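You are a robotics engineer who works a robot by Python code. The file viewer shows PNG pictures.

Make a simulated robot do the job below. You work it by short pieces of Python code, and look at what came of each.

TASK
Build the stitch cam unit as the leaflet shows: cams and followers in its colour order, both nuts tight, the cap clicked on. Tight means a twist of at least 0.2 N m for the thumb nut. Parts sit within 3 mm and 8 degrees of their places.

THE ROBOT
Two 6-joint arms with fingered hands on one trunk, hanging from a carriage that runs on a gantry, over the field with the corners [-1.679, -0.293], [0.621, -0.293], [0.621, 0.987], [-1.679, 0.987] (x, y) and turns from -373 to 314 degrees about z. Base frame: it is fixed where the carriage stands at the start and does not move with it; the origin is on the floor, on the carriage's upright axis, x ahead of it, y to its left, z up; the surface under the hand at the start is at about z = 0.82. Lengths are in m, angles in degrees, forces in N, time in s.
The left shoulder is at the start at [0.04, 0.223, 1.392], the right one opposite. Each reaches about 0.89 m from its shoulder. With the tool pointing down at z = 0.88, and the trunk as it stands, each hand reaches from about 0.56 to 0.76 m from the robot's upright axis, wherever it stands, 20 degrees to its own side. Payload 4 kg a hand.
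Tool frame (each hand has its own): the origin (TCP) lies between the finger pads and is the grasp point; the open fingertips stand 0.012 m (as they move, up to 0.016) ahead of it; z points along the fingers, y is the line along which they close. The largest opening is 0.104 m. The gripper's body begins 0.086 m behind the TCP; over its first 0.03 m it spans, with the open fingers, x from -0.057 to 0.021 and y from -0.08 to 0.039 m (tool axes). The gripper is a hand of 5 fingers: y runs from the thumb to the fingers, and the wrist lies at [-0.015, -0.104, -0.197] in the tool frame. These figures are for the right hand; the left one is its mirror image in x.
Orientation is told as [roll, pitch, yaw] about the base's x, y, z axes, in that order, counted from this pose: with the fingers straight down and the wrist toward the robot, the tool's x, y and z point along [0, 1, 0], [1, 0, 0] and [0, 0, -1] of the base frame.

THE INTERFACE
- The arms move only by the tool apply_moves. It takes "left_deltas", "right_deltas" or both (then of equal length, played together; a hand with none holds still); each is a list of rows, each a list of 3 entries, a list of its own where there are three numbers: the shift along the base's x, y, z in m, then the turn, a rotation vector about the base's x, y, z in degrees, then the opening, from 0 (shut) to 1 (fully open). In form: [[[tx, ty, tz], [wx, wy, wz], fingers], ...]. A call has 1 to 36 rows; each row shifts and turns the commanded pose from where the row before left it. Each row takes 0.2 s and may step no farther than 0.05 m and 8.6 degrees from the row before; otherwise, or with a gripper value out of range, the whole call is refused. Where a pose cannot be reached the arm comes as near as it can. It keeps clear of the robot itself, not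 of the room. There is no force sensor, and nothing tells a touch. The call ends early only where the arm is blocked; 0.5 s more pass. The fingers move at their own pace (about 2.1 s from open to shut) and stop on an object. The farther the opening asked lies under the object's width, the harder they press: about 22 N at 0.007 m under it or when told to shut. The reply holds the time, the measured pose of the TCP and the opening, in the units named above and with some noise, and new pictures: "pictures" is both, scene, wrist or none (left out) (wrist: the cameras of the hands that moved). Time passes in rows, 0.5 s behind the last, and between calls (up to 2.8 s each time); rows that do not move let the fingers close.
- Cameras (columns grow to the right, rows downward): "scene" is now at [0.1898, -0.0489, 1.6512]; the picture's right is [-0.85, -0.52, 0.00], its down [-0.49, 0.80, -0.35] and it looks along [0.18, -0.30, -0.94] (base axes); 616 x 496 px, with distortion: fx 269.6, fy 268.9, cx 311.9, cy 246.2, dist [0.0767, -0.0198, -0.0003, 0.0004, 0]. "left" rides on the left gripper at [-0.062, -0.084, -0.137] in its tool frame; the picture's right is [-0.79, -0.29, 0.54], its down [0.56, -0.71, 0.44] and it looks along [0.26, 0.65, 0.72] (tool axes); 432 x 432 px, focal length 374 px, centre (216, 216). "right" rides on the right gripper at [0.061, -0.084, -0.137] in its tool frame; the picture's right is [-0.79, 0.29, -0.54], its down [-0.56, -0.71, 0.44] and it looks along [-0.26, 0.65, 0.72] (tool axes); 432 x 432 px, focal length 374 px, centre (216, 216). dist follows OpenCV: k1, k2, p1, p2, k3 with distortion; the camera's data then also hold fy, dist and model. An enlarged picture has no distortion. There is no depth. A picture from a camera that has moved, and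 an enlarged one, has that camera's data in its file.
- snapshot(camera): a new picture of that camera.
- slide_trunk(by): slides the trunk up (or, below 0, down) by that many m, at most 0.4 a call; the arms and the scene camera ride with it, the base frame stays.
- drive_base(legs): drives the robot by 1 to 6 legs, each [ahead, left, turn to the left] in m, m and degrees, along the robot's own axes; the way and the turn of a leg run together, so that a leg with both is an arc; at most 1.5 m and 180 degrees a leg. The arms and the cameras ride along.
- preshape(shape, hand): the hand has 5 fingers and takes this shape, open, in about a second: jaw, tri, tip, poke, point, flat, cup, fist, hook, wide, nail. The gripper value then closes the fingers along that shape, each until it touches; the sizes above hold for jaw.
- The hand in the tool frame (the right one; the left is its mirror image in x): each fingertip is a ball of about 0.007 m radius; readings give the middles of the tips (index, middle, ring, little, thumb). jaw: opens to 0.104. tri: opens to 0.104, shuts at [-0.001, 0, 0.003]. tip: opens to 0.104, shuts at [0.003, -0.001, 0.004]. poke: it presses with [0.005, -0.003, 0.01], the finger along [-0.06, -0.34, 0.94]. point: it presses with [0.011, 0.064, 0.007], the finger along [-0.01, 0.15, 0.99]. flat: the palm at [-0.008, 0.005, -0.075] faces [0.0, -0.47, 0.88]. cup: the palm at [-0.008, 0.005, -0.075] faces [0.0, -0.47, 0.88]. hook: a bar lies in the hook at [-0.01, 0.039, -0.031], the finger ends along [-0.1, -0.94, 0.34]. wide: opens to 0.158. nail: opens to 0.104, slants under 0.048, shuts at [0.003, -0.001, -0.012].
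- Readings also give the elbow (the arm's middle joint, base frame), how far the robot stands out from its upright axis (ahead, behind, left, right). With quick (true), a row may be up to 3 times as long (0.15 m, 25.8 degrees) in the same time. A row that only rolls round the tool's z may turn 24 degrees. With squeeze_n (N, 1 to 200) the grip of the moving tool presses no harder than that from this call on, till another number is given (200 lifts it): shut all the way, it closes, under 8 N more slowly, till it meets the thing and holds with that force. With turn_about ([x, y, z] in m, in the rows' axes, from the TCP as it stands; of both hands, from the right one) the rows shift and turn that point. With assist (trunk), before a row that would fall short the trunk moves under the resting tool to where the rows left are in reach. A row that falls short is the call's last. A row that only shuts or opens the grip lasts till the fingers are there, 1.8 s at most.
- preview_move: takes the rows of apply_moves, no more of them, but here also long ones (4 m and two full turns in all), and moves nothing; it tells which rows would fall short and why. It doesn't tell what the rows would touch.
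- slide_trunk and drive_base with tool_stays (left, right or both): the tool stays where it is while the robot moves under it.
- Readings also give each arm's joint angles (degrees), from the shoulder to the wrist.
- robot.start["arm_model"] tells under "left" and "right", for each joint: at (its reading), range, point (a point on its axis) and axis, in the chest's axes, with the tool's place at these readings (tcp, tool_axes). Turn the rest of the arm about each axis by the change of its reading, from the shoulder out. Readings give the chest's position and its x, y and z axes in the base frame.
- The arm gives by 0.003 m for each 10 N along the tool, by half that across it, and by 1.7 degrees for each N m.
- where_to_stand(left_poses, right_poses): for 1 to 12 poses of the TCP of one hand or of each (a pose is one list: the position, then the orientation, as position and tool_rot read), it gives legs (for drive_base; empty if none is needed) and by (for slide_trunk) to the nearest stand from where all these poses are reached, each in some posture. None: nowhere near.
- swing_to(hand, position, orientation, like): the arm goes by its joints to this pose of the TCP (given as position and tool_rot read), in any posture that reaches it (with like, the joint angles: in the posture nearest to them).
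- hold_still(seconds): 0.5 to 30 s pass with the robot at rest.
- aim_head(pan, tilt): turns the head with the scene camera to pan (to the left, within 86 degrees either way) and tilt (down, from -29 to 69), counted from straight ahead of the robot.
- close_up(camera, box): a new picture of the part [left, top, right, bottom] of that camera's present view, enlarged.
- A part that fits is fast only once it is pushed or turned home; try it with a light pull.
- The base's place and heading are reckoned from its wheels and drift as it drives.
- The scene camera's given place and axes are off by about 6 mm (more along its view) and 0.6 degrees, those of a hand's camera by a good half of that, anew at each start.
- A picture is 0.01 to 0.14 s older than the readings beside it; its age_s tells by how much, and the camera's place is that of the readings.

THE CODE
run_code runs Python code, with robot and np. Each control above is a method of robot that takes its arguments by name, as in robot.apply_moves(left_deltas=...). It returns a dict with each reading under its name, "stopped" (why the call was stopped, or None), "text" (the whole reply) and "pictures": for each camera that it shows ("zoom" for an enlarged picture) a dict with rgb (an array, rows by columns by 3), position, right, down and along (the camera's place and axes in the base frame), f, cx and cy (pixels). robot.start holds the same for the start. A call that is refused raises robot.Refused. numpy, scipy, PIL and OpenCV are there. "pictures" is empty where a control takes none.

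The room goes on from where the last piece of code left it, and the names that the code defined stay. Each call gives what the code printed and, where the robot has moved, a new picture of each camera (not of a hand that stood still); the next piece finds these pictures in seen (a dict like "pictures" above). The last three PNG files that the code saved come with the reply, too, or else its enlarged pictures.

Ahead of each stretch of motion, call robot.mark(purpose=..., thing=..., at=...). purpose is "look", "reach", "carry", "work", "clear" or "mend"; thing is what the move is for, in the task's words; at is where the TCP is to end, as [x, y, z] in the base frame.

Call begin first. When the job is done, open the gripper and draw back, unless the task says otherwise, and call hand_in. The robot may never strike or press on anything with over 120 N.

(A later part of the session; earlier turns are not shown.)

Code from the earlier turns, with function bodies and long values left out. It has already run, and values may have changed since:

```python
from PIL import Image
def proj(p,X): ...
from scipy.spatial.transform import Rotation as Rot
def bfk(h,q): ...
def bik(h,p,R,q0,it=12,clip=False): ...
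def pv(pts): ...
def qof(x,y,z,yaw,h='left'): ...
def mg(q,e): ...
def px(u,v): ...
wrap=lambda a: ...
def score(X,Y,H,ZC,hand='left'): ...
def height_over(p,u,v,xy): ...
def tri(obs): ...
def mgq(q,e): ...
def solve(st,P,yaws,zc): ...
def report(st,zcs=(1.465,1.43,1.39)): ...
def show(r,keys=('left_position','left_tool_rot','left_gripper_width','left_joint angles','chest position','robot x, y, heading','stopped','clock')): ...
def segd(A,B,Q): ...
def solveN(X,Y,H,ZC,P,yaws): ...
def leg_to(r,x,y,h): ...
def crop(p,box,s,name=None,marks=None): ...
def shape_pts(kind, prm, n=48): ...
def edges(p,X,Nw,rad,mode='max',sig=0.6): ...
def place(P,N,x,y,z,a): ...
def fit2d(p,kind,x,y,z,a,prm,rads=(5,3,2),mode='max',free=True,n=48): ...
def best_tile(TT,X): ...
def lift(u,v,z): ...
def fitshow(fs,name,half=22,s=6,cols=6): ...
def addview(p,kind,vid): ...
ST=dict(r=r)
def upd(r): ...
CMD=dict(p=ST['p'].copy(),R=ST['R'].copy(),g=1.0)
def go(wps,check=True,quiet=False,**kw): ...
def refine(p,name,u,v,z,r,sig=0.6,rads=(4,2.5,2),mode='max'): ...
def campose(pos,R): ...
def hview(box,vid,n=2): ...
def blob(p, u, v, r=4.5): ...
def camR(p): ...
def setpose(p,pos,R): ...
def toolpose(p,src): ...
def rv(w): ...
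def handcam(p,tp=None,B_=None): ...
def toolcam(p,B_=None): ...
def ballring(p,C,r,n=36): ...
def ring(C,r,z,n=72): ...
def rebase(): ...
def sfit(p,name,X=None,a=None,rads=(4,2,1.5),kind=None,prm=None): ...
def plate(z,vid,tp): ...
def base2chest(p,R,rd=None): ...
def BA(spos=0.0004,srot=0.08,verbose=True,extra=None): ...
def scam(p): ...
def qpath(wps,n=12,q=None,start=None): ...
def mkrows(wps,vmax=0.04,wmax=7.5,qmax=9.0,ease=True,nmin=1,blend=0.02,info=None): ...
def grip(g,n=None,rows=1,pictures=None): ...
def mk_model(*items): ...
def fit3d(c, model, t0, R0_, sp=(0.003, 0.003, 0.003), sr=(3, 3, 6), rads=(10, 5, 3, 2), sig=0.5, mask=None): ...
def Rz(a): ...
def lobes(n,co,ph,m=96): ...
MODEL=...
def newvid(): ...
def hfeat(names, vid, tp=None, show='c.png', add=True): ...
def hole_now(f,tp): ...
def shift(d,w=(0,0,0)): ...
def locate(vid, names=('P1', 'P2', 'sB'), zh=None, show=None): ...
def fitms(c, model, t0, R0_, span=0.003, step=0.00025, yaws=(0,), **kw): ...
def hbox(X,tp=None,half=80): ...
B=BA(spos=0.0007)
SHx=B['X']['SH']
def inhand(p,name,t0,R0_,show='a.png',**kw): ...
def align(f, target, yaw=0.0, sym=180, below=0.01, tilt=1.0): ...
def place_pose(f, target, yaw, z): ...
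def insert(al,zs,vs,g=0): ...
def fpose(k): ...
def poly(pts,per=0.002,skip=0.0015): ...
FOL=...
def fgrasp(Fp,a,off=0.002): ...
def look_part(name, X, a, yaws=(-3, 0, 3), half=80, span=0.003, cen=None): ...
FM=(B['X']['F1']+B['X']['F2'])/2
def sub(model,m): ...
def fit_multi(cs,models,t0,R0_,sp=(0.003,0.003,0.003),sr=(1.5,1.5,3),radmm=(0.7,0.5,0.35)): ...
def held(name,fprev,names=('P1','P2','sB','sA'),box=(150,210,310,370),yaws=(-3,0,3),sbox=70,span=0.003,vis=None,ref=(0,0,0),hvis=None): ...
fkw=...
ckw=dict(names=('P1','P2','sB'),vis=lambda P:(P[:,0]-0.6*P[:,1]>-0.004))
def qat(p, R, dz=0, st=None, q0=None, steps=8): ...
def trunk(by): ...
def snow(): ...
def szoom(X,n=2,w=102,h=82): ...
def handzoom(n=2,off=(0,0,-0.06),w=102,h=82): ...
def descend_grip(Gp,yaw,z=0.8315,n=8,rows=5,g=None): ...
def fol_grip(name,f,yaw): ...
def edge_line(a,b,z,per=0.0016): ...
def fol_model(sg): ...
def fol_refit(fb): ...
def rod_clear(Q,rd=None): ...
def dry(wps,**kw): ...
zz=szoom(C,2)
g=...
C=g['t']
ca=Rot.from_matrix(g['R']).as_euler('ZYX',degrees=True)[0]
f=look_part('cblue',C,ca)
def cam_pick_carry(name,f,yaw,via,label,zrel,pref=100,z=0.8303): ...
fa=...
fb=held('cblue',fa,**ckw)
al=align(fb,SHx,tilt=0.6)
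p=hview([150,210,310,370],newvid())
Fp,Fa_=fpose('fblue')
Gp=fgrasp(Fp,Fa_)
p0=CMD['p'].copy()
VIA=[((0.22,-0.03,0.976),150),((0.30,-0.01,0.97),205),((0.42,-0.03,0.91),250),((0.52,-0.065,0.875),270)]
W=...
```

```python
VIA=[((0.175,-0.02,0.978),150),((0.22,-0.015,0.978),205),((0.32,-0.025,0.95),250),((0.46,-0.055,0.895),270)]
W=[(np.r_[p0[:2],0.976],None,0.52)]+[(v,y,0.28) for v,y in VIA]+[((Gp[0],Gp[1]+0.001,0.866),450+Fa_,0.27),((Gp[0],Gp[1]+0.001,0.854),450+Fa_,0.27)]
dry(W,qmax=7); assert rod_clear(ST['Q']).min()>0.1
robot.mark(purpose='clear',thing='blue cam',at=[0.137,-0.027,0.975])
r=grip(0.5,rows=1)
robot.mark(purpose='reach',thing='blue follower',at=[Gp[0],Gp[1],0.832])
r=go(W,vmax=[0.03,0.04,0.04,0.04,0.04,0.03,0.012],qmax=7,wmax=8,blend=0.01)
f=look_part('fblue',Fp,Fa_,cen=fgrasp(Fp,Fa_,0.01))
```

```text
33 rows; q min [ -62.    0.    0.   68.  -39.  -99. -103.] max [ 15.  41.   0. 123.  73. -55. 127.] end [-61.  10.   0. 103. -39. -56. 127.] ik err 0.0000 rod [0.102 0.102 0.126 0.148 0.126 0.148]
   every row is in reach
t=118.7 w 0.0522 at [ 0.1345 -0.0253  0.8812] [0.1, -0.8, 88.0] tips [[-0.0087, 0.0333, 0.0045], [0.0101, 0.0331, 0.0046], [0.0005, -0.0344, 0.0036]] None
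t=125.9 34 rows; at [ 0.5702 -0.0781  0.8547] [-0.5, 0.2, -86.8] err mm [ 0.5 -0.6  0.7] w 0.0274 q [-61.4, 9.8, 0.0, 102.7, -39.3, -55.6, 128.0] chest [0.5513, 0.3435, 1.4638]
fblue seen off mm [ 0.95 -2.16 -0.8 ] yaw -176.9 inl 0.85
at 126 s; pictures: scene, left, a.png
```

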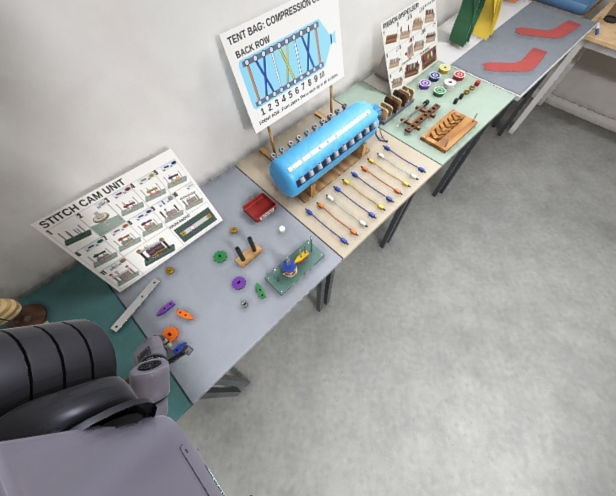

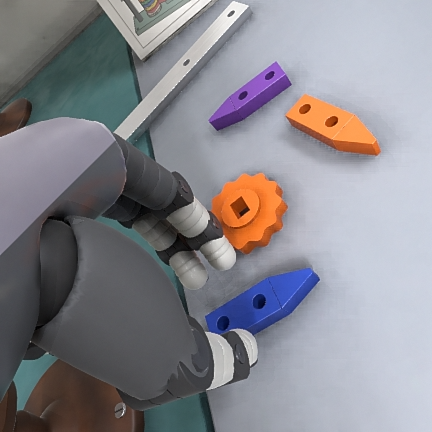

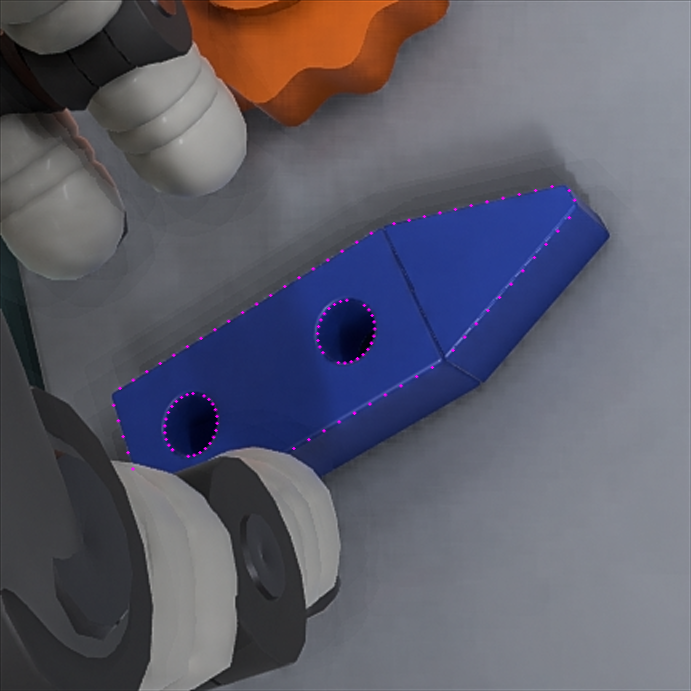

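```python
def fol_carry(name,fa,via,label,lift=0.026,pre=None):
    pp,a=place_pose(fa,FM,0,0.9395); pp=pp+[0.0005,0,0]; print(pp,a); p0=CMD['p'].copy()
    robot.mark(purpose='carry',thing=label,at=[pp[0],pp[1],0.908])
    r=go([(p0+[0,0,lift],None,0)],vmax=0.010,ease=False)
    if r['left_gripper_width']<0.009: raise RuntimeError('slipped')
    if pre: pre()
    w=[(v,a if y is None else y,0) for v,y in via]+[(np.r_[pp[:2],0.968],a,0),(pp,a,0)]
    go(w,vmax=[0.04]*len(via)+[0.03,0.015],qmax=7,wmax=8,blend=0.01)
    fb=held(name,fa,**fkw); fc=fol_refit(fb); return fc,align(fc,FM,sym=360,tilt=0.8)
f['t']=f['t']+[0,0.0008,0]
fa=fol_grip('fblue',f,450+f['a'])
fc,al=fol_carry('fblue',fa,[((0.46,-0.055,0.895),268),((0.32,-0.025,0.955),245),((0.22,-0.025,0.98),200),((0.15,-0.04,0.98),145),((0.09,-0.045,0.978),100)],'blue follower')
```

```text
t=127.2 4 rows; at [ 0.5704 -0.0794  0.8332] [-0.5, 0.2, -86.8] err mm [-0.2  0.5  1.2] w 0.0277 q [-58.5, 9.5, 0.0, 97.2, -40.5, -53.2, 129.7] chest [0.5513, 0.3434, 1.4639]
t=129.3 w 0.0138 at [ 0.5709 -0.0792  0.8329] [-0.3, 0.2, -86.7] tips [[-0.0068, 0.0143, 0.0037], [0.0105, 0.0136, 0.0038], [0.0003, -0.0147, 0.0032]] None
fblue in tool: t [1.92 0.67 0.53] change [-0.21 -0.01 -0.03 -0.79  0.08  1.79] sd [0.06 0.07 0.1  0.35 0.38 0.28] inl 0.63
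[ 0.0726 -0.0273  0.94  ] 88.38804906400662
t=130.3 3 rows; at [ 0.5713 -0.0798  0.8589] [-0.3, 0.2, -86.7] err mm [0.7 0.1 0.9] w 0.0138 q [-61.9, 10.4, 0.0, 103.5, -38.7, -56.0, 127.9] chest [0.5513, 0.3434, 1.4638]
t=136.8 30 rows; at [ 0.074  -0.0272  0.939 ] [-0.2, 0.3, 88.3] err mm [ 1.4  0.1 -1. ] w 0.0138 q [25.6, 22.8, 0.0, 65.0, 56.8, -99.1, -97.9] chest [0.5514, 0.3434, 1.4638]
fblue in tool [ 1.6  -0.02  1.07] change [ 0.3 -0.7 -0.5 -1.5  1.4  2.9] inl 0.68
  SH off mm [-0.57 -1.03] r 0.80 inl 0.73 REJECTED
  true-read mm [-0.17 -0.31  0.28] [ 0.   -0.01 -0.  ] n 0 4 scene shift px [-0.3 -0.2] max res 0.5
  head camera: shift [ 0.29 -0.57] inl 0.85 rays miss by mm 0.3 crossing moves it [ 0.38 -0.41  0.67]
  joint fit moves it by [-0.14  0.41 -0.26] [-1.01 -0.76 -1.29] inl [0.7, 0.78]
  start -4 -> [-3.2  1.4  1.8] [ 0.24 -0.12  0.26] [0.56, 0.68]
  start 0 -> [-3.   1.4  1.8] [ 0.25 -0.12  0.26] [0.57, 0.68]
  start 4 -> [-2.9  1.4  1.8] [ 0.25 -0.12  0.27] [0.57, 0.66]
  off mm [ 2.3  -1.54] yaw 1.8 tilt [ 2.5 -1.1] lower face z 0.9289
at 137 s; pictures: scene, left, b.png, a.png
```

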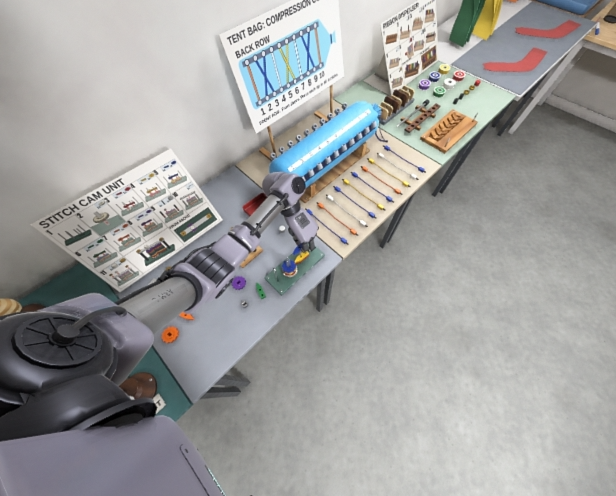

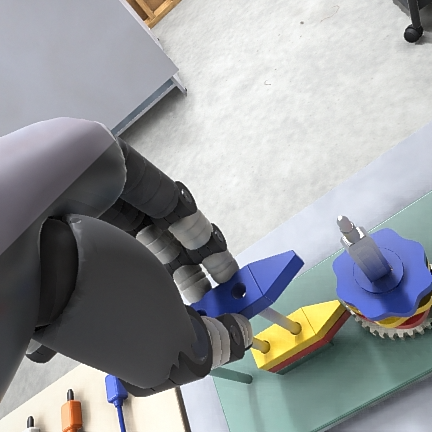

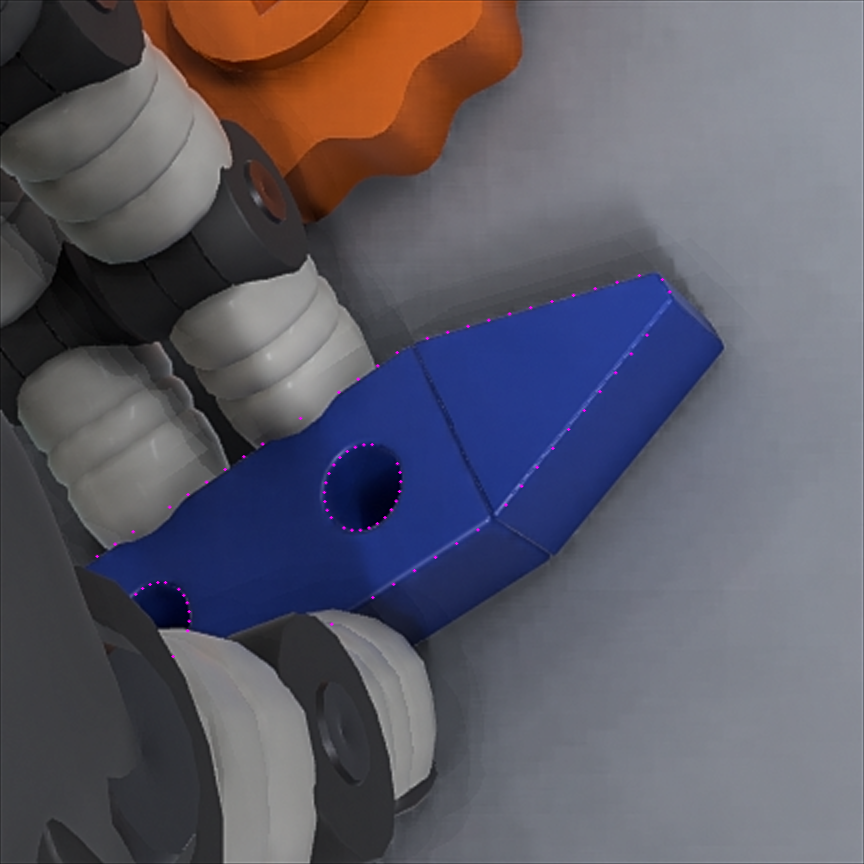

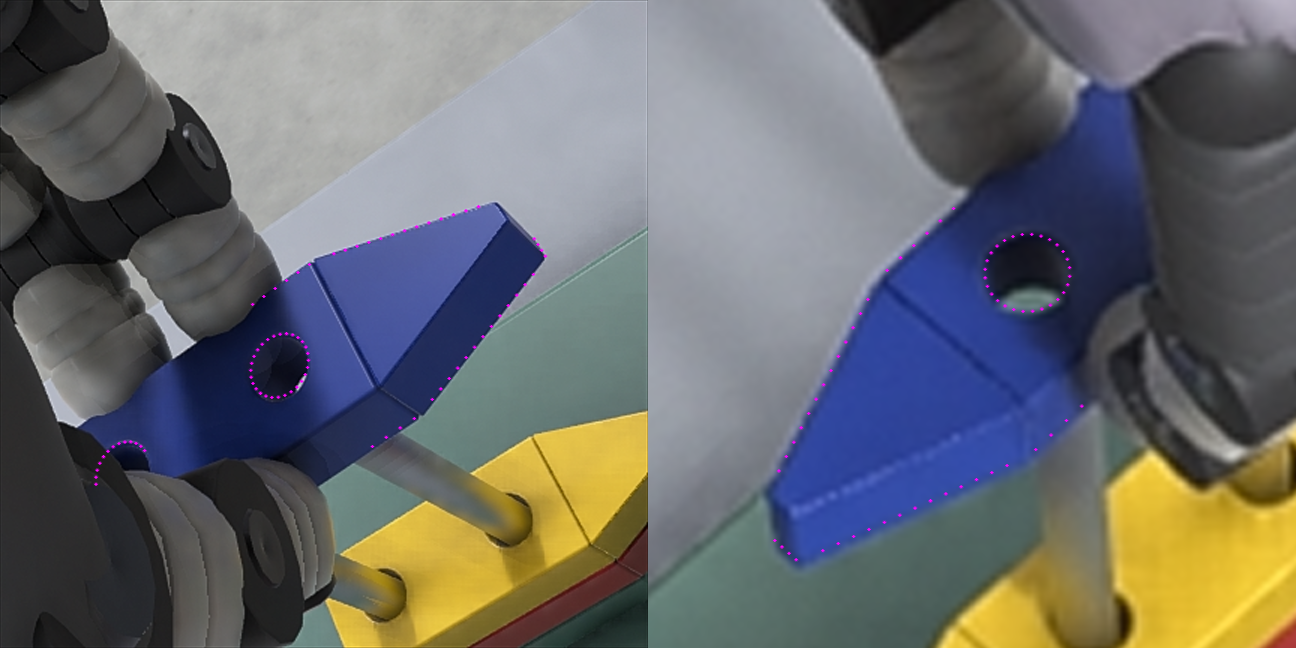

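```python
al=align(fc,FM,sym=360,tilt=0.5)
r=insert(al,[0.933,0.921,0.907],[0.004,0.006,0.008])
p=hview([170,200,330,360],newvid()); crop(p,[0,0,432,432],1.4,'a.png')
C=B['X']['cgreen']; ca=67.3; p0=CMD['p'].copy(); print(C)
W=[(np.r_[p0[:2],0.976],None,0.3),((0.20,-0.16,0.976),130,0.5),((C[0],C[1],0.945),90+ca,0.55),((C[0],C[1],0.856),90+ca,0.55)]
dry(W,qmax=7)
```

```text
off mm [ 2.3  -1.54] yaw 1.8 tilt [ 1.5 -0.7] lower face z 0.9289
t=138.7 7 rows; at [ 0.0714 -0.0266  0.9077] [-0.9, -1.2, 86.5] err mm [ 1.2 -0.5  0.7] w 0.0144 q [31.0, 20.8, 0.0, 50.4, 54.0, -96.0, -107.2] chest [0.5514, 0.3434, 1.4638]
[ 0.2795 -0.254   0.8317]
19 rows; q min [ -43.   21.    0.   49.   54. -104. -108.] max [ 32.  79.   0.  95. 137. -21. -63.] end [-21.  54.   0.  69. 106. -37. -73.] ik err 0.0000 rod [0.229 0.229 0.266 0.411 0.411 0.36 ]
   every row is in reach
at 139 s; pictures: scene, left, a.png
```

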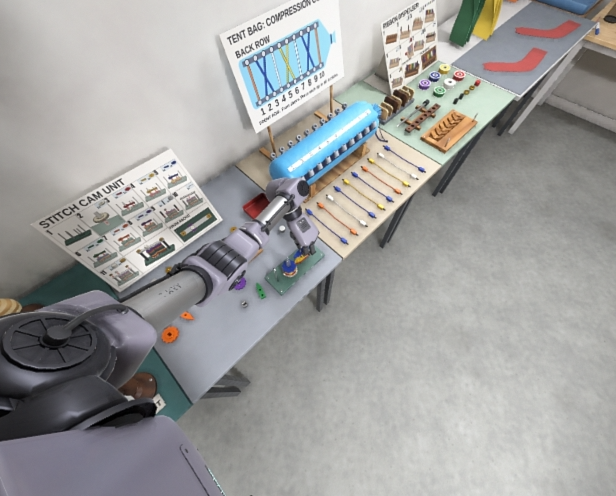

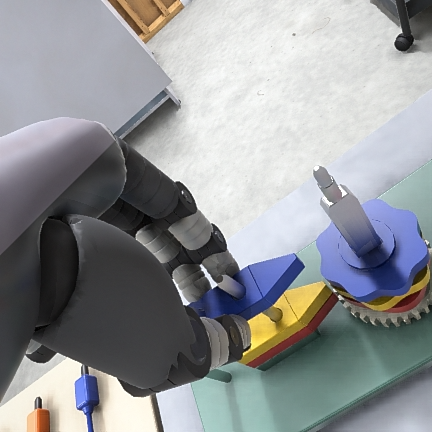

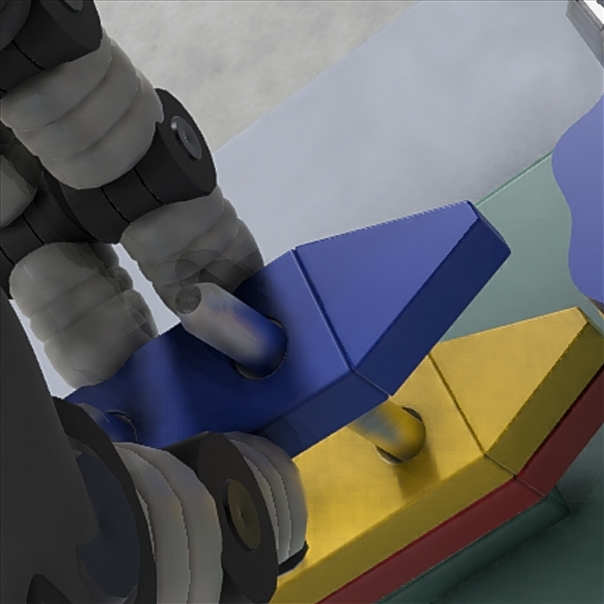

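```python
GV=[((0.24,-0.07,0.972),115),((0.315,-0.17,0.915),135),((0.305,-0.25,0.885),152)]
W=[(np.r_[p0[:2],0.976],None,0.3)]+[(v,y,0.55) for v,y in GV]+[((C[0],C[1],0.872),90+ca,0.55),((C[0],C[1],0.855),90+ca,0.55)]
dry(W,qmax=6.5)
robot.mark(purpose='clear',thing='blue follower',at=[0.072,-0.027,0.975])
r=grip(0.27,rows=1)
robot.mark(purpose='reach',thing='green cam',at=[C[0],C[1],0.831])
r=go(W,vmax=[0.03,0.045,0.04,0.035,0.02,0.015],qmax=6.5,blend=0.012)
f=look_part('cgreen',C,ca)
zs=szoom(np.r_[0.11,-0.027,0.86]); crop(zs,[130,70,490,430],2,'b.png');
```

```text
21 rows; q min [ -43.   21.    0.   49.   54. -104. -108.] max [ 32.  72.   0. 109. 122. -29. -64.] end [-21.  54.   0.  69. 106. -37. -74.] ik err 0.0000 rod [0.225 0.225 0.265 0.377 0.377 0.311]
   every row is in reach
t=140.1 w 0.0276 at [ 0.0714 -0.0266  0.9075] [-0.9, -1.2, 86.5] tips [[-0.0071, 0.0203, 0.004], [0.0103, 0.0205, 0.0039], [-0.0002, -0.0234, 0.0034]] None
t=145.0 22 rows; at [ 0.2803 -0.2554  0.8564] [-0.3, 0.1, 157.1] err mm [ 0.8 -1.4  1.4] w 0.0567 q [-20.8, 54.2, 0.0, 68.5, 106.5, -37.9, -73.8] chest [0.5514, 0.3434, 1.4638]
cgreen seen off mm [-0.26 -1.48  0.3 ] yaw 67.1 inl 0.75
at 145 s; pictures: scene, left, a.png, b.png
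```

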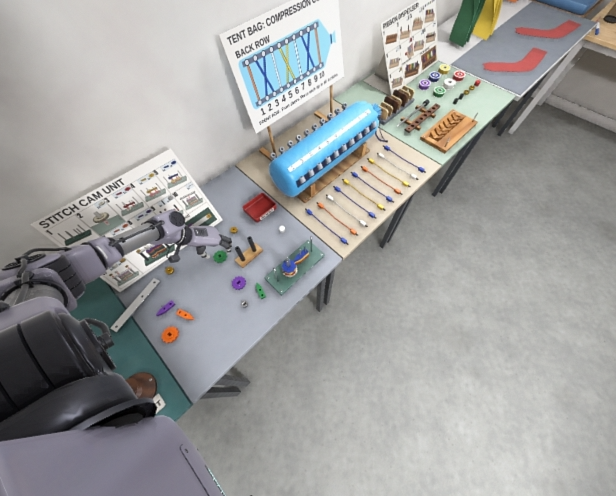

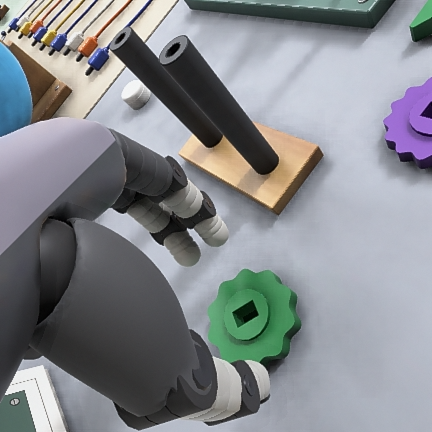

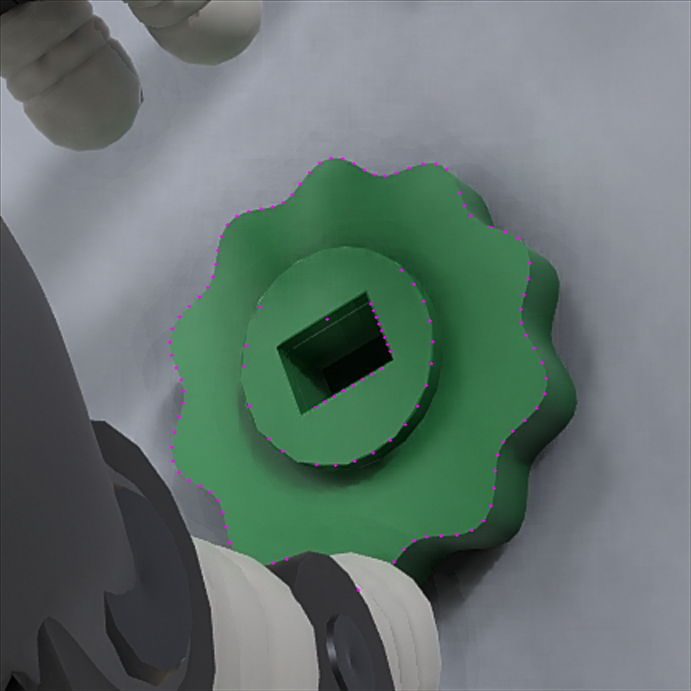

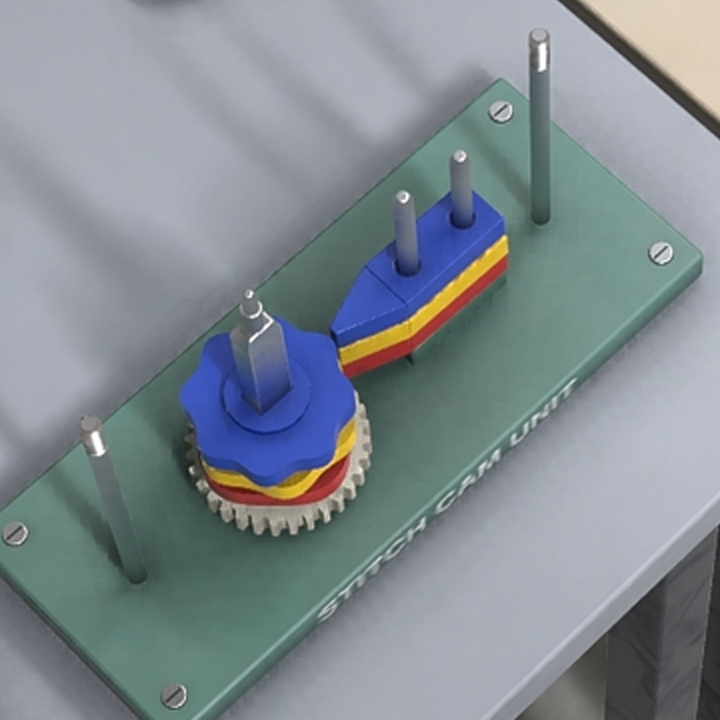

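```python
SLV=hview([100,10,330,240],newvid(),3); SLVtp=(ST['p']+(C-f['t']),ST['R'].copy()); crop(SLV,[0,0,432,432],2,'c.png')
fa=cam_pick_carry('cgreen',f,90+f['a'],[((0.305,-0.25,0.885),150),((0.315,-0.17,0.915),130),((0.245,-0.065,0.975),102)],'green cam',0.887)
fb=held('cgreen',fa,**ckw); al=align(fb,SHx,tilt=0.6)
```

```text
t=146.3 4 rows; at [ 0.2798 -0.2547  0.8315] [-0.2, 0.0, 157.1] err mm [0.6 0.8 1.2] w 0.0567 q [-15.1, 50.0, 0.0, 61.1, 104.7, -41.1, -78.9] chest [0.5514, 0.3434, 1.4639]
t=148.0 w 0.0422 at [ 0.28   -0.2551  0.8314] [-0.3, 0.1, 157.3] tips [[-0.0083, 0.0281, 0.0034], [0.0103, 0.0272, 0.0038], [0.0, -0.03, 0.0029]] None
cgreen in tool: t [-0.85  0.31 -0.62] change [ 1.5  -0.26  0.    0.49  0.74  0.79] sd [0.14 0.18 0.32 0.38 0.38 0.22] inl 0.64
[ 0.137  -0.027   0.9594] 89.41869486920154
t=149.1 3 rows; at [ 0.2806 -0.2558  0.8565] [-0.3, 0.1, 157.3] err mm [ 1.4 -0.3  0.2] w 0.0422 q [-21.3, 54.4, 0.0, 69.1, 106.4, -37.5, -73.4] chest [0.5513, 0.3435, 1.4638]
t=152.5 15 rows; at [ 0.1374 -0.0272  0.9615] [-0.2, 0.4, 89.5] err mm [ 0.4 -0.2  2.1] w 0.0422 q [10.1, 30.5, 0.0, 87.9, 67.3, -98.1, -86.6] chest [0.5514, 0.3435, 1.4638]
cgreen in tool [-0.71  0.28 -0.47] change [-0.1 -0.  -0.2 -1.4  0.4  0.2] inl 0.64
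  P1 off mm [0.07 0.04] r 2.00 inl 1.00 
  P2 off mm [-0.17  0.26] r 2.02 inl 1.00 
  sB off mm [-0.    0.11] r 3.46 inl 0.83 
  true-read mm [-0.14  0.05 -0.22] [-0.06 -0.05  0.03] n 3 4 scene shift px [-0.2  0.1] max res 0.5
  head camera: shift [0.03 0.62] inl 0.77 rays miss by mm 0.14 crossing moves it [-0.2   0.35 -0.61]
  joint fit moves it by [ 0.03  0.   -0.25] [-0.14 -1.28 -0.13] inl [0.57, 0.73]
  off mm [ 0.54 -0.08] yaw 0.2 tilt [0.8 0.1] lower face z 0.9509
at 152 s; pictures: scene, left, c.png, b.png, a.png
```

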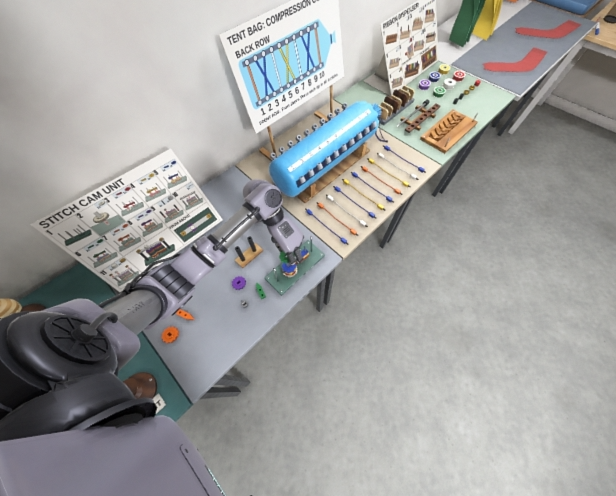

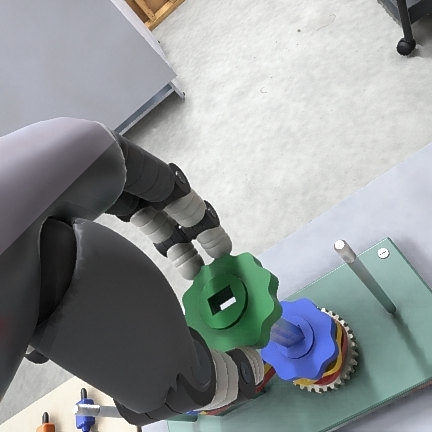

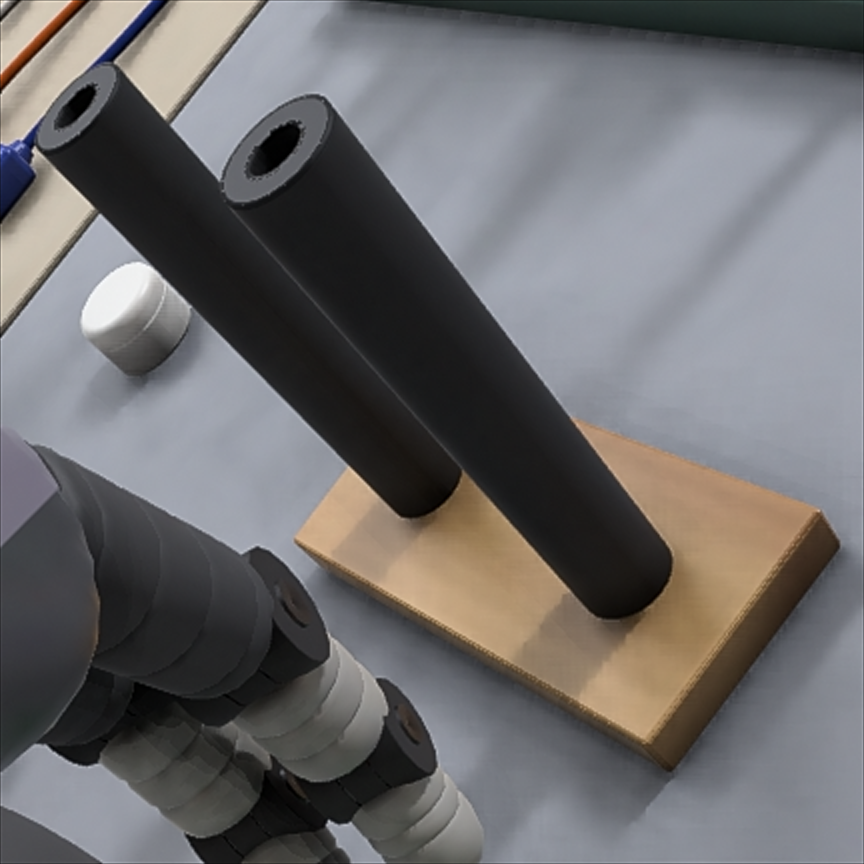

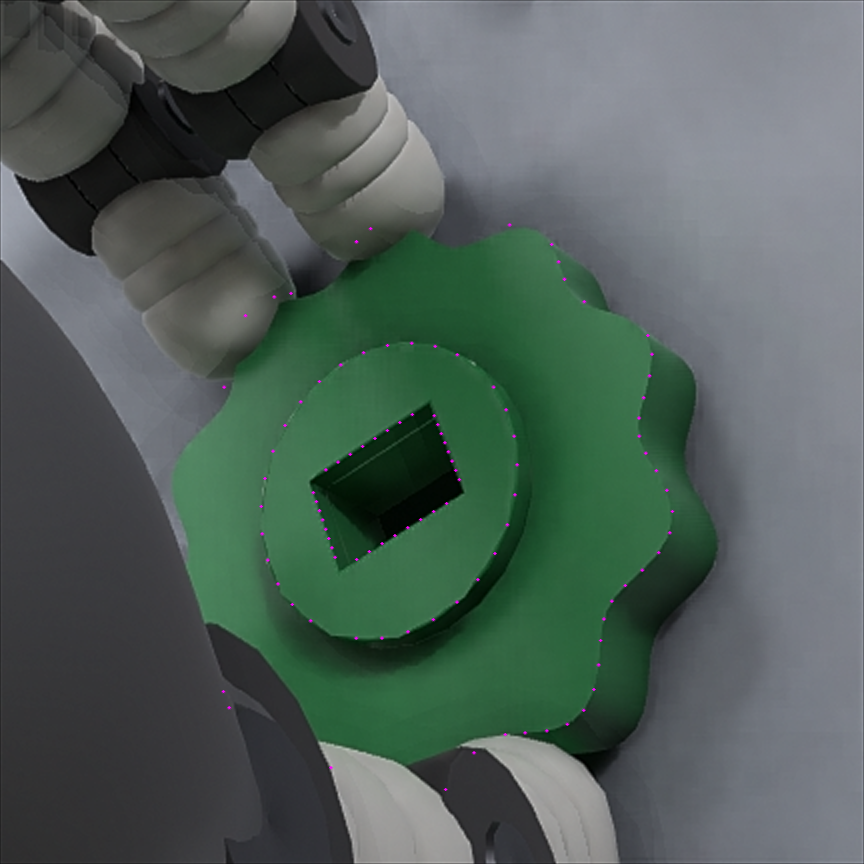

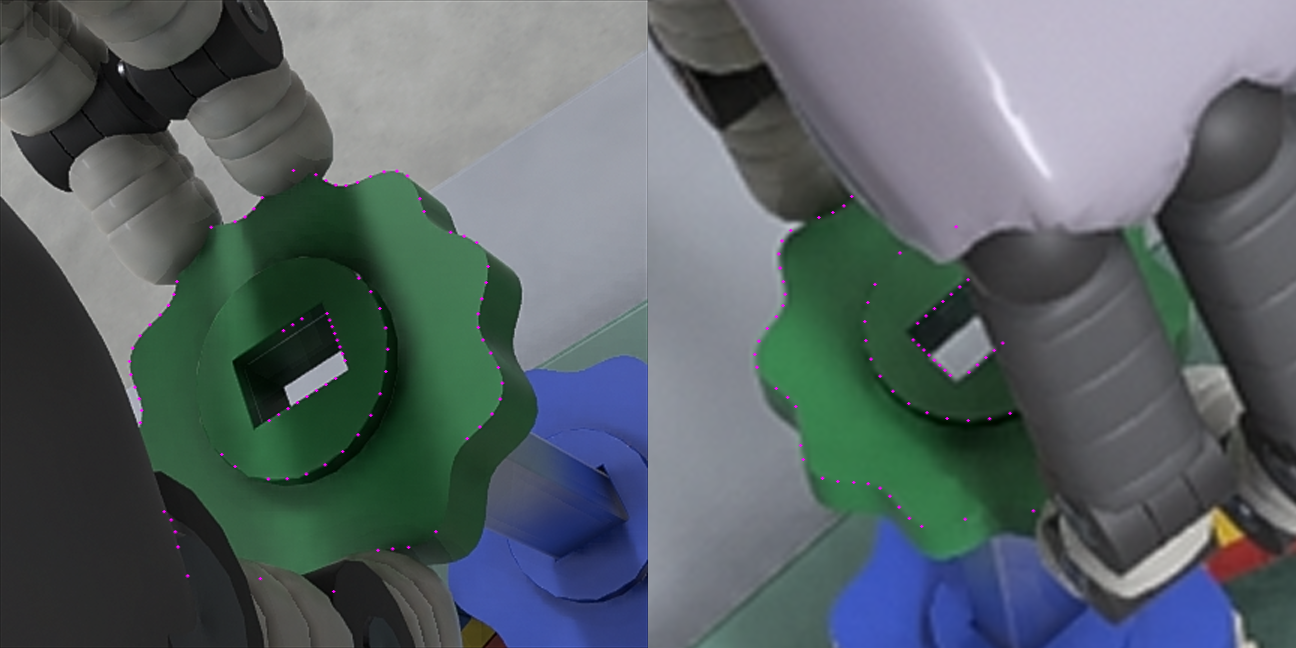

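```python
r=insert(al,[0.936,0.921,0.886],[0.012,0.007,0.012])
p=hview([150,210,310,370],newvid()); fc=inhand(p,'cgreen',fb['t'],fb['R'],span=0.001)
Fp,Fa_=fpose('fgreen'); Gp=fgrasp(Fp,Fa_); p0=CMD['p'].copy(); print(Fp,Fa_)
W=[(np.r_[p0[:2],0.976],None,0.5),((0.255,-0.036,0.972),150,0.3),((Gp[0],Gp[1],0.945),270+Fa_,0.28),((Gp[0],Gp[1],0.855),270+Fa_,0.28)]
dry(W,qmax=7)
dry(W+[((Gp[0],Gp[1],0.831),None,0),((Gp[0]+0.005,Gp[1],0.97),None,0),((0.16,-0.01,0.98),230,0),((0.072,-0.027,0.975),270,0),((0.072,-0.027,0.905),270,0)],qmax=9)
for k in ('forange','fpurple'):
    F_,A_=fpose(k)
    for yw in (90+A_,270+A_):
        for z in (0.832,0.86): q,e=qat([F_[0],F_[1],z],yw); print(k,round(yw),z,q,e,rod_clear(q))
C_=B['X']['corange']
for yw in (188,215,230,8):
    for z in (0.831,0.86): q,e=qat([C_[0],C_[1],z],yw); print('corange',yw,z,q,e,rod_clear(q))
```

```text
t=154.4 8 rows; at [ 0.1385 -0.0272  0.8893] [-0.1, -0.6, 89.2] err mm [ 2.  -0.1  3.3] w 0.0427 q [13.5, 25.2, 0.0, 71.5, 61.5, -93.0, -99.2] chest [0.5512, 0.3433, 1.4639]
cgreen in tool: t [-0.4   0.67 -0.09] change [-0.14  0.03  0.48  0.02  0.09  0.01] sd [0.11 0.17 0.28 0.26 0.24 0.15] inl 0.62
[ 0.2625 -0.0373  0.8317] -107.15781245985363
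17 rows; q min [ -41.   25.    0.   70.   30.  -98. -100.] max [ 14.  55.   0. 122.  76. -35.   4.] end [-31.  28.   0. 104.  37. -36. -18.] ik err 0.0000 rod [0.096 0.096 0.139 0.323 0.342 0.339]
   every row is in reach
36 rows; q min [ -43.   -2.    0.   66.  -39.  -98. -100.] max [ 15.  55.   0. 124.  76. -35.  95.] end [ 15.  -1.   0.  66. -39. -83.  95.] ik err 0.0000 rod [0.094 0.094 0.138 0.316 0.338 0.335]
   every row is in reach
forange 201 0.832 [ -60.   47.    0.   78. -119.  -13.  172.] 0.0448 [0.222 0.157 0.132 0.132 0.132 0.129]
forange 201 0.86 [ -66.   51.    0.   83. -106.  -17.  172.] 0.0097 [0.253 0.185 0.142 0.135 0.135 0.133]
forange 381 0.832 [ -31.   40.    0.   89.   52.  -93. -164.] 0.0 [0.139 0.138 0.161 0.329 0.238 0.331]
forange 381 0.86 [ -36.   46.    0.   96.   58.  -92. -159.] 0.0 [0.171 0.166 0.177 0.325 0.238 0.331]
fpurple 91 0.832 [ -35.   54.    0.   63.  109.  -69. -141.] 0.0 [0.216 0.212 0.221 0.33  0.243 0.271]
fpurple 91 0.86 [ -43.   61.    0.   71.  117.  -64. -140.] 0.0 [0.259 0.251 0.254 0.336 0.251 0.277]
fpurple 271 0.832 [-52.  32.   0.  90. -19. -51. 128.] 0.0 [0.153 0.06  0.047 0.142 0.188 0.188]
fpurple 271 0.86 [-57.  36.   0.  97. -17. -54. 131.] 0.0 [0.181 0.09  0.065 0.141 0.189 0.189]
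corange 188 0.831 [-66.  41.   0.  98.  90.  13. -43.] 0.0196 [0.229 0.135 0.067 0.092 0.094 0.08 ]
corange 188 0.86 [-66.  50.   0. 106. 101.  21. -47.] 0.1145 [0.25  0.167 0.124 0.137 0.137 0.136]
corange 215 0.831 [ -65.   36.    0.   80. -100.  -20.  168.] 0.0 [0.217 0.13  0.063 0.056 0.058 0.058]
corange 215 0.86 [-66.  40.   0.  87. -90. -23. 161.] 0.0576 [0.227 0.138 0.068 0.082 0.096 0.096]
corange 230 0.831 [-64.  29.   0.  84. -73. -25. 147.] 0.0 [0.209 0.114 0.014 0.019 0.068 0.068]
corange 230 0.86 [-66.  32.   0.  91. -67. -28. 143.] 0.0368 [0.22  0.121 0.015 0.04  0.092 0.092]
corange 8 0.831 [ -43.   36.    0.   98.   40.  -90. -169.] 0.0 [0.132 0.098 0.1   0.249 0.165 0.26 ]
corange 8 0.86 [ -48.   41.    0.  105.   45.  -90. -164.] 0.0 [0.164 0.12  0.12  0.244 0.158 0.257]
at 154 s; pictures: scene, left, a.png
```

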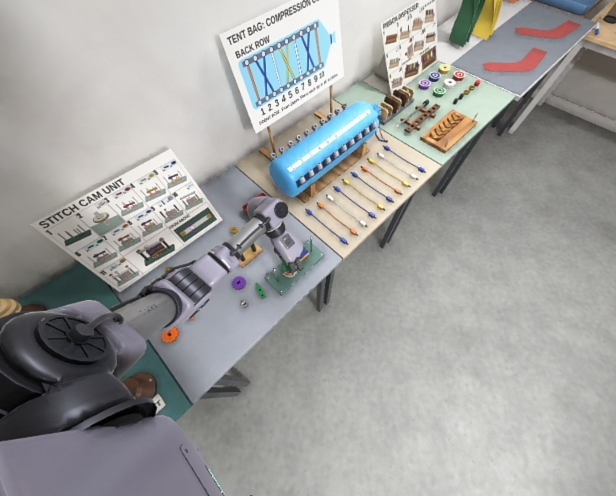

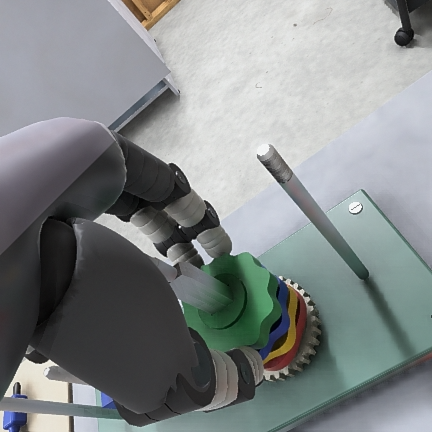

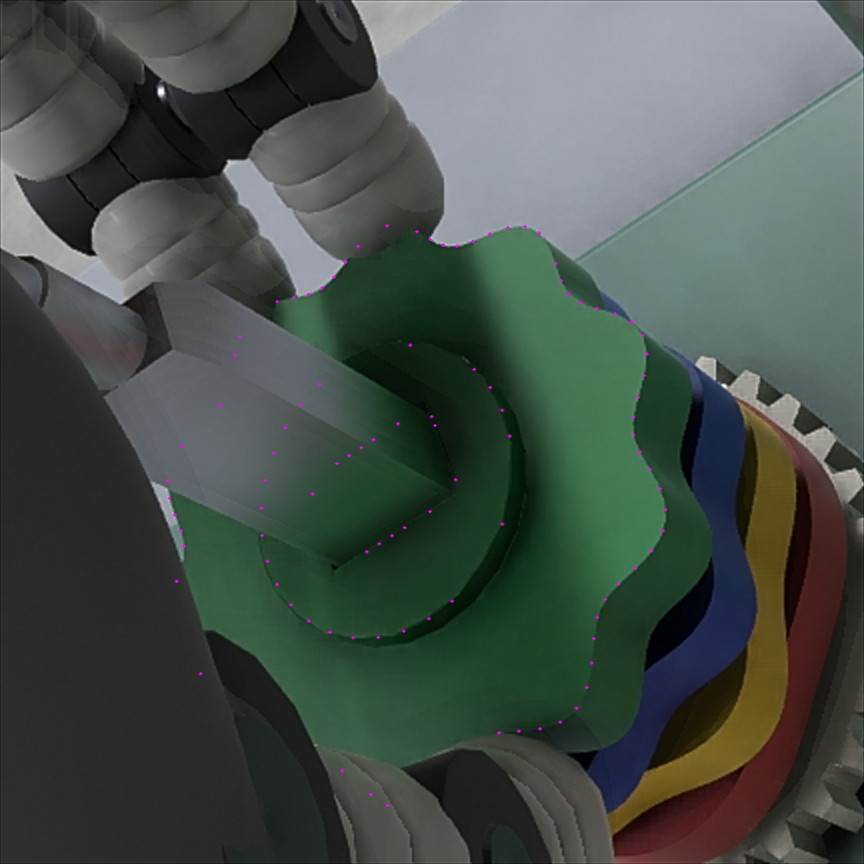

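```python
robot.mark(purpose='clear',thing='green cam',at=[0.137,-0.027,0.975])
r=grip(0.52,rows=1)
CMD['p']=CMD['p']+[0.0008,0,0.001]; p0=CMD['p'].copy()
robot.mark(purpose='reach',thing='green follower',at=[Gp[0],Gp[1],0.832])
W=[(np.r_[p0[:2],0.977],None,0.52),((0.255,-0.036,0.974),150,0.3),((Gp[0],Gp[1],0.945),270+Fa_,0.28),((Gp[0],Gp[1],0.855),270+Fa_,0.28)]
r=go(W,vmax=[0.03,0.04,0.03,0.028],qmax=7,blend=0.01)
f=look_part('fgreen',Fp,Fa_,cen=fgrasp(Fp,Fa_,-0.01))
```

```text
t=155.9 w 0.054 at [ 0.139  -0.0282  0.8872] [-0.2, -0.5, 89.2] tips [[-0.0091, 0.0345, 0.0044], [0.0102, 0.0343, 0.0043], [-0.0003, -0.0348, 0.0021]] None
t=160.1 18 rows; at [ 0.2639 -0.0373  0.8556] [-0.5, 0.2, 162.6] err mm [2.  1.9 0.6] w 0.0294 q [-30.7, 28.3, 0.0, 104.0, 37.5, -36.1, -18.6] chest [0.5514, 0.3434, 1.4638]
fgreen seen off mm [-0.21 -1.14  0.21] yaw -107.1 inl 0.60
at 160 s; pictures: scene, left, a.png
```

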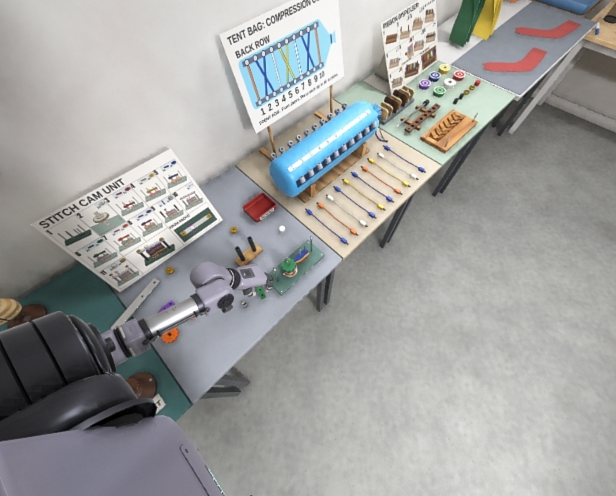

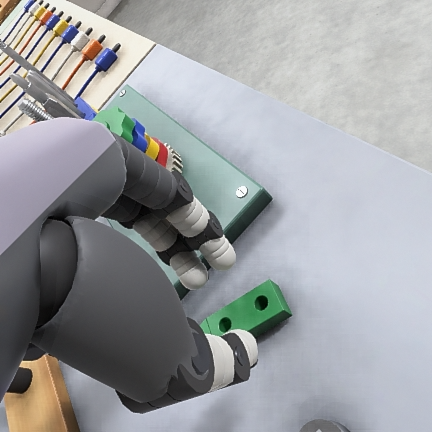

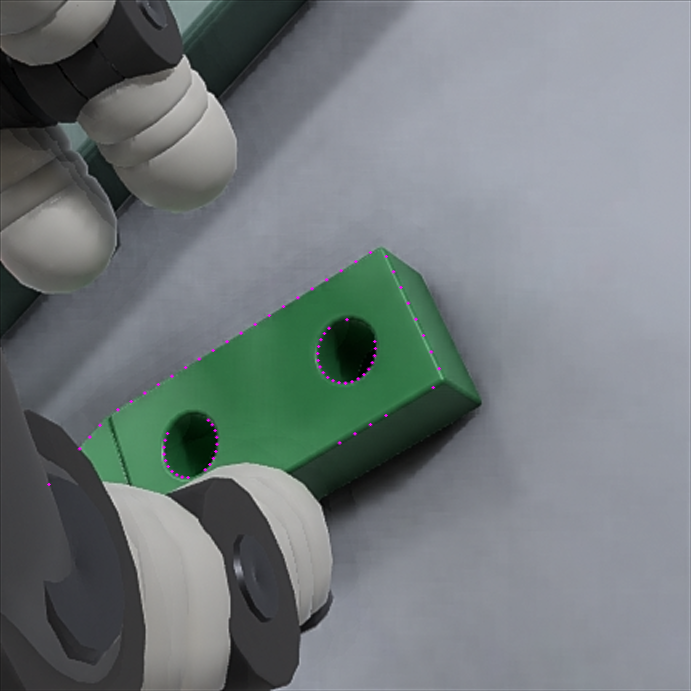

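```python
def fol_grip_rev(name,f,yaw):
    e=ST['p']-CMD['p']; Gp=fgrasp(f['t'],f['a'],0.0015)-0.5*np.r_[e[:2],0]
    r=descend_grip(Gp,yaw,z=0.8315)
    p=hview([170,200,330,360],newvid()); t0=ST['R'].T@(f['t']-ST['p']); t0[2]=0.0005; M=sub(FOL,FOL[0][:,0]<0.012)
    fa=fitms(toolcam(p),M,t0,ST['R'].T@Rz(f['a']),yaws=(-3,0,3),sp=(0.003,0.003,0.0001),sr=(0.5,0.5,4)); print('in tool',(fa['t']*1e3).round(1),fa['v'].round(1),fa['inl']); crop(p,[0,0,432,432],1.5,'b.png',marks=fa['pts'][fa['ok']])
    if not(0.009<r['left_gripper_width']<0.019): raise RuntimeError('check the grip')
    return fa
fa=fol_grip_rev('fgreen',f,270+f['a']); p0=CMD['p'].copy()
robot.mark(purpose='carry',thing='green follower',at=[0.072,-0.027,0.908])
r=go([(p0+[0,0,0.015],None,0),(p0+[0.004,0,0.085],None,0)],vmax=[0.01,0.03],ease=False)
w_=0.0088; Pc,Nc=shape_pts('circ',[0.0036],28); m_=Pc[:,1]<-0.0005
REVH=mk_model(edge_line((-0.0198,-w_),(-0.011,-w_),-0.0002,0.001),edge_line((-0.0198,w_),(-0.012,w_),-0.0098,0.001),edge_line((-0.0198,-w_),(-0.0198,w_),-0.0098,0.001),edge_line((-0.0196,-w_),(-0.0196,w_),-0.0001,0.0015),('circ',[0.0036],[-0.011,0,0],28),((Pc[m_],Nc[m_]),None,[0.011,0,0],0))
REVS=mk_model(edge_line((-0.0198,-w_),(-0.011,-w_),-0.0002,0.001),edge_line((-0.0198,w_),(-0.008,w_),-0.0002,0.001),edge_line((-0.0198,-w_),(-0.0198,w_),-0.0098,0.001),('circ',[0.0036],[-0.011,0,0],28),('circ',[0.0036],[0.011,0,0],28))
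def held2(fprev,Mh,Ms,names,box=(170,200,330,360),ref=(-0.011,0,0),sbox=50,sr=(4,4,4),span=0.002):
    vid=newvid(); p=hview(list(box),vid); f=fitms(toolcam(p),Mh,fprev['t'],fprev['R'],yaws=(-2,0,2),span=span,sp=(0.003,0.003,0.0005),sr=(1.5,1.5,3)); print('in tool',(f['t']*1e3).round(2),'change',f['v'].round(1),'inl %.2f'%f['inl'])
    tp=locate(vid,names); t,R=hole_now(f,tp); cs=scam(ST['zh']); cs['cx']+=ST['dpx'][0]; cs['cy']+=ST['dpx'][1]; ch=handcam(p,tp); ref=np.array(ref,float)
    g=fitms(cs,Ms,t,R,span=0.003,sp=(0.003,0.003,0.0001),sr=(0.1,0.1,0.5),rads=(2,1.5))
    X,res=tri([(ch,*proj(ch,t+R@ref)),(cs,*proj(cs,g['t']+g['R']@ref))]); print('  head camera: shift',g['v'][:2].round(2),'inl %.2f'%g['inl'],'rays miss by mm',round(sum(res)*1e3,2),'crossing moves it',((X-t-R@ref)*1e3).round(2))
    t2,R2,oks,v=fit_multi([ch,cs],[Mh,Ms],X-R@ref,R,sr=sr,radmm=(0.9,0.7,0.5,0.4)); print('  joint fit moves it by',(v[:3]*1e3).round(2),np.degrees(v[3:]).round(2),'inl',[float(round(o.mean(),2)) for o in oks])
    u,w=proj(cs,t2+R2@ref).round()
    Image.fromarray(np.hstack([crop(p,[0,0,432,432],1.5,marks=proj(ch,t2+Mh[0]@R2.T)),crop(cs,[u-sbox,w-sbox,u+sbox,w+sbox],648/(2*sbox)+1e-6,marks=proj(cs,t2+Ms[0]@R2.T))])).save('a.png')
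    f['t']=tp[1].T@(t2-tp[0]); f['R']=tp[1].T@R2; f['tp']=tp; f['T']=t2; f['RR']=R2; f['pic']=p; print('  in tool now',(f['t']*1e3).round(2),'rpy in base',Rot.from_matrix(R2).as_euler('xyz',degrees=True).round(1)); return f
fb=held2(fa,REVH,REVS,('sB','sD','P1'))
```

```text
t=161.4 4 rows; at [ 0.2608 -0.0403  0.8336] [-0.2, 0.0, 162.8] err mm [-0.   0.5  2.1] w 0.0294 q [-28.3, 26.2, 0.0, 99.1, 39.2, -34.5, -22.9] chest [0.5515, 0.3433, 1.4639]
t=163.5 w 0.0135 at [ 0.2602 -0.0396  0.832 ] [-0.4, 0.2, 163.0] tips [[-0.0072, 0.0125, 0.0048], [0.0102, 0.012, 0.0029], [-0.0004, -0.0166, 0.003]] None
in tool [-1.9 -1.   0.5] [-0.2 -0.7 -0.   0.2  0.  -0.2] 0.6867469879518072
t=164.8 4 rows; at [ 0.2651 -0.0405  0.9178] [-0.3, 0.4, 163.0] err mm [0.3 0.3 1.3] w 0.0134 q [-37.5, 37.4, 0.0, 115.8, 32.1, -37.6, -2.7] chest [0.5513, 0.3436, 1.4638]
in tool [-2.17 -0.96  0.22] change [-0.3 -0.   0.3 -0.9 -0.3 -0.5] inl 0.83
  sB off mm [ 0.52 -0.34] r 3.46 inl 0.83 
  sD off mm [ 1.33 -0.27] r 3.41 inl 0.92 
  P1 off mm [ 2.6  -0.18] r 3.60 inl 0.23 REJECTED
  true-read mm [-0.62  0.33  0.1 ] [-0.01  0.01 -0.  ] n 2 4 scene shift px [0.2 1.1] max res 0.7
  head camera: shift [0.09 0.17] inl 1.00 rays miss by mm 0.08 crossing moves it [0.12 0.01 0.23]
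  joint fit moves it by [0.07 0.02 0.09] [-0.07  0.1   0.13] inl [0.82, 0.95]
  in tool now [-2.26 -1.14 -0.1 ] rpy in base [  -0.6   -0.5 -107.7]
at 165 s; pictures: scene, left, b.png, a.png
```

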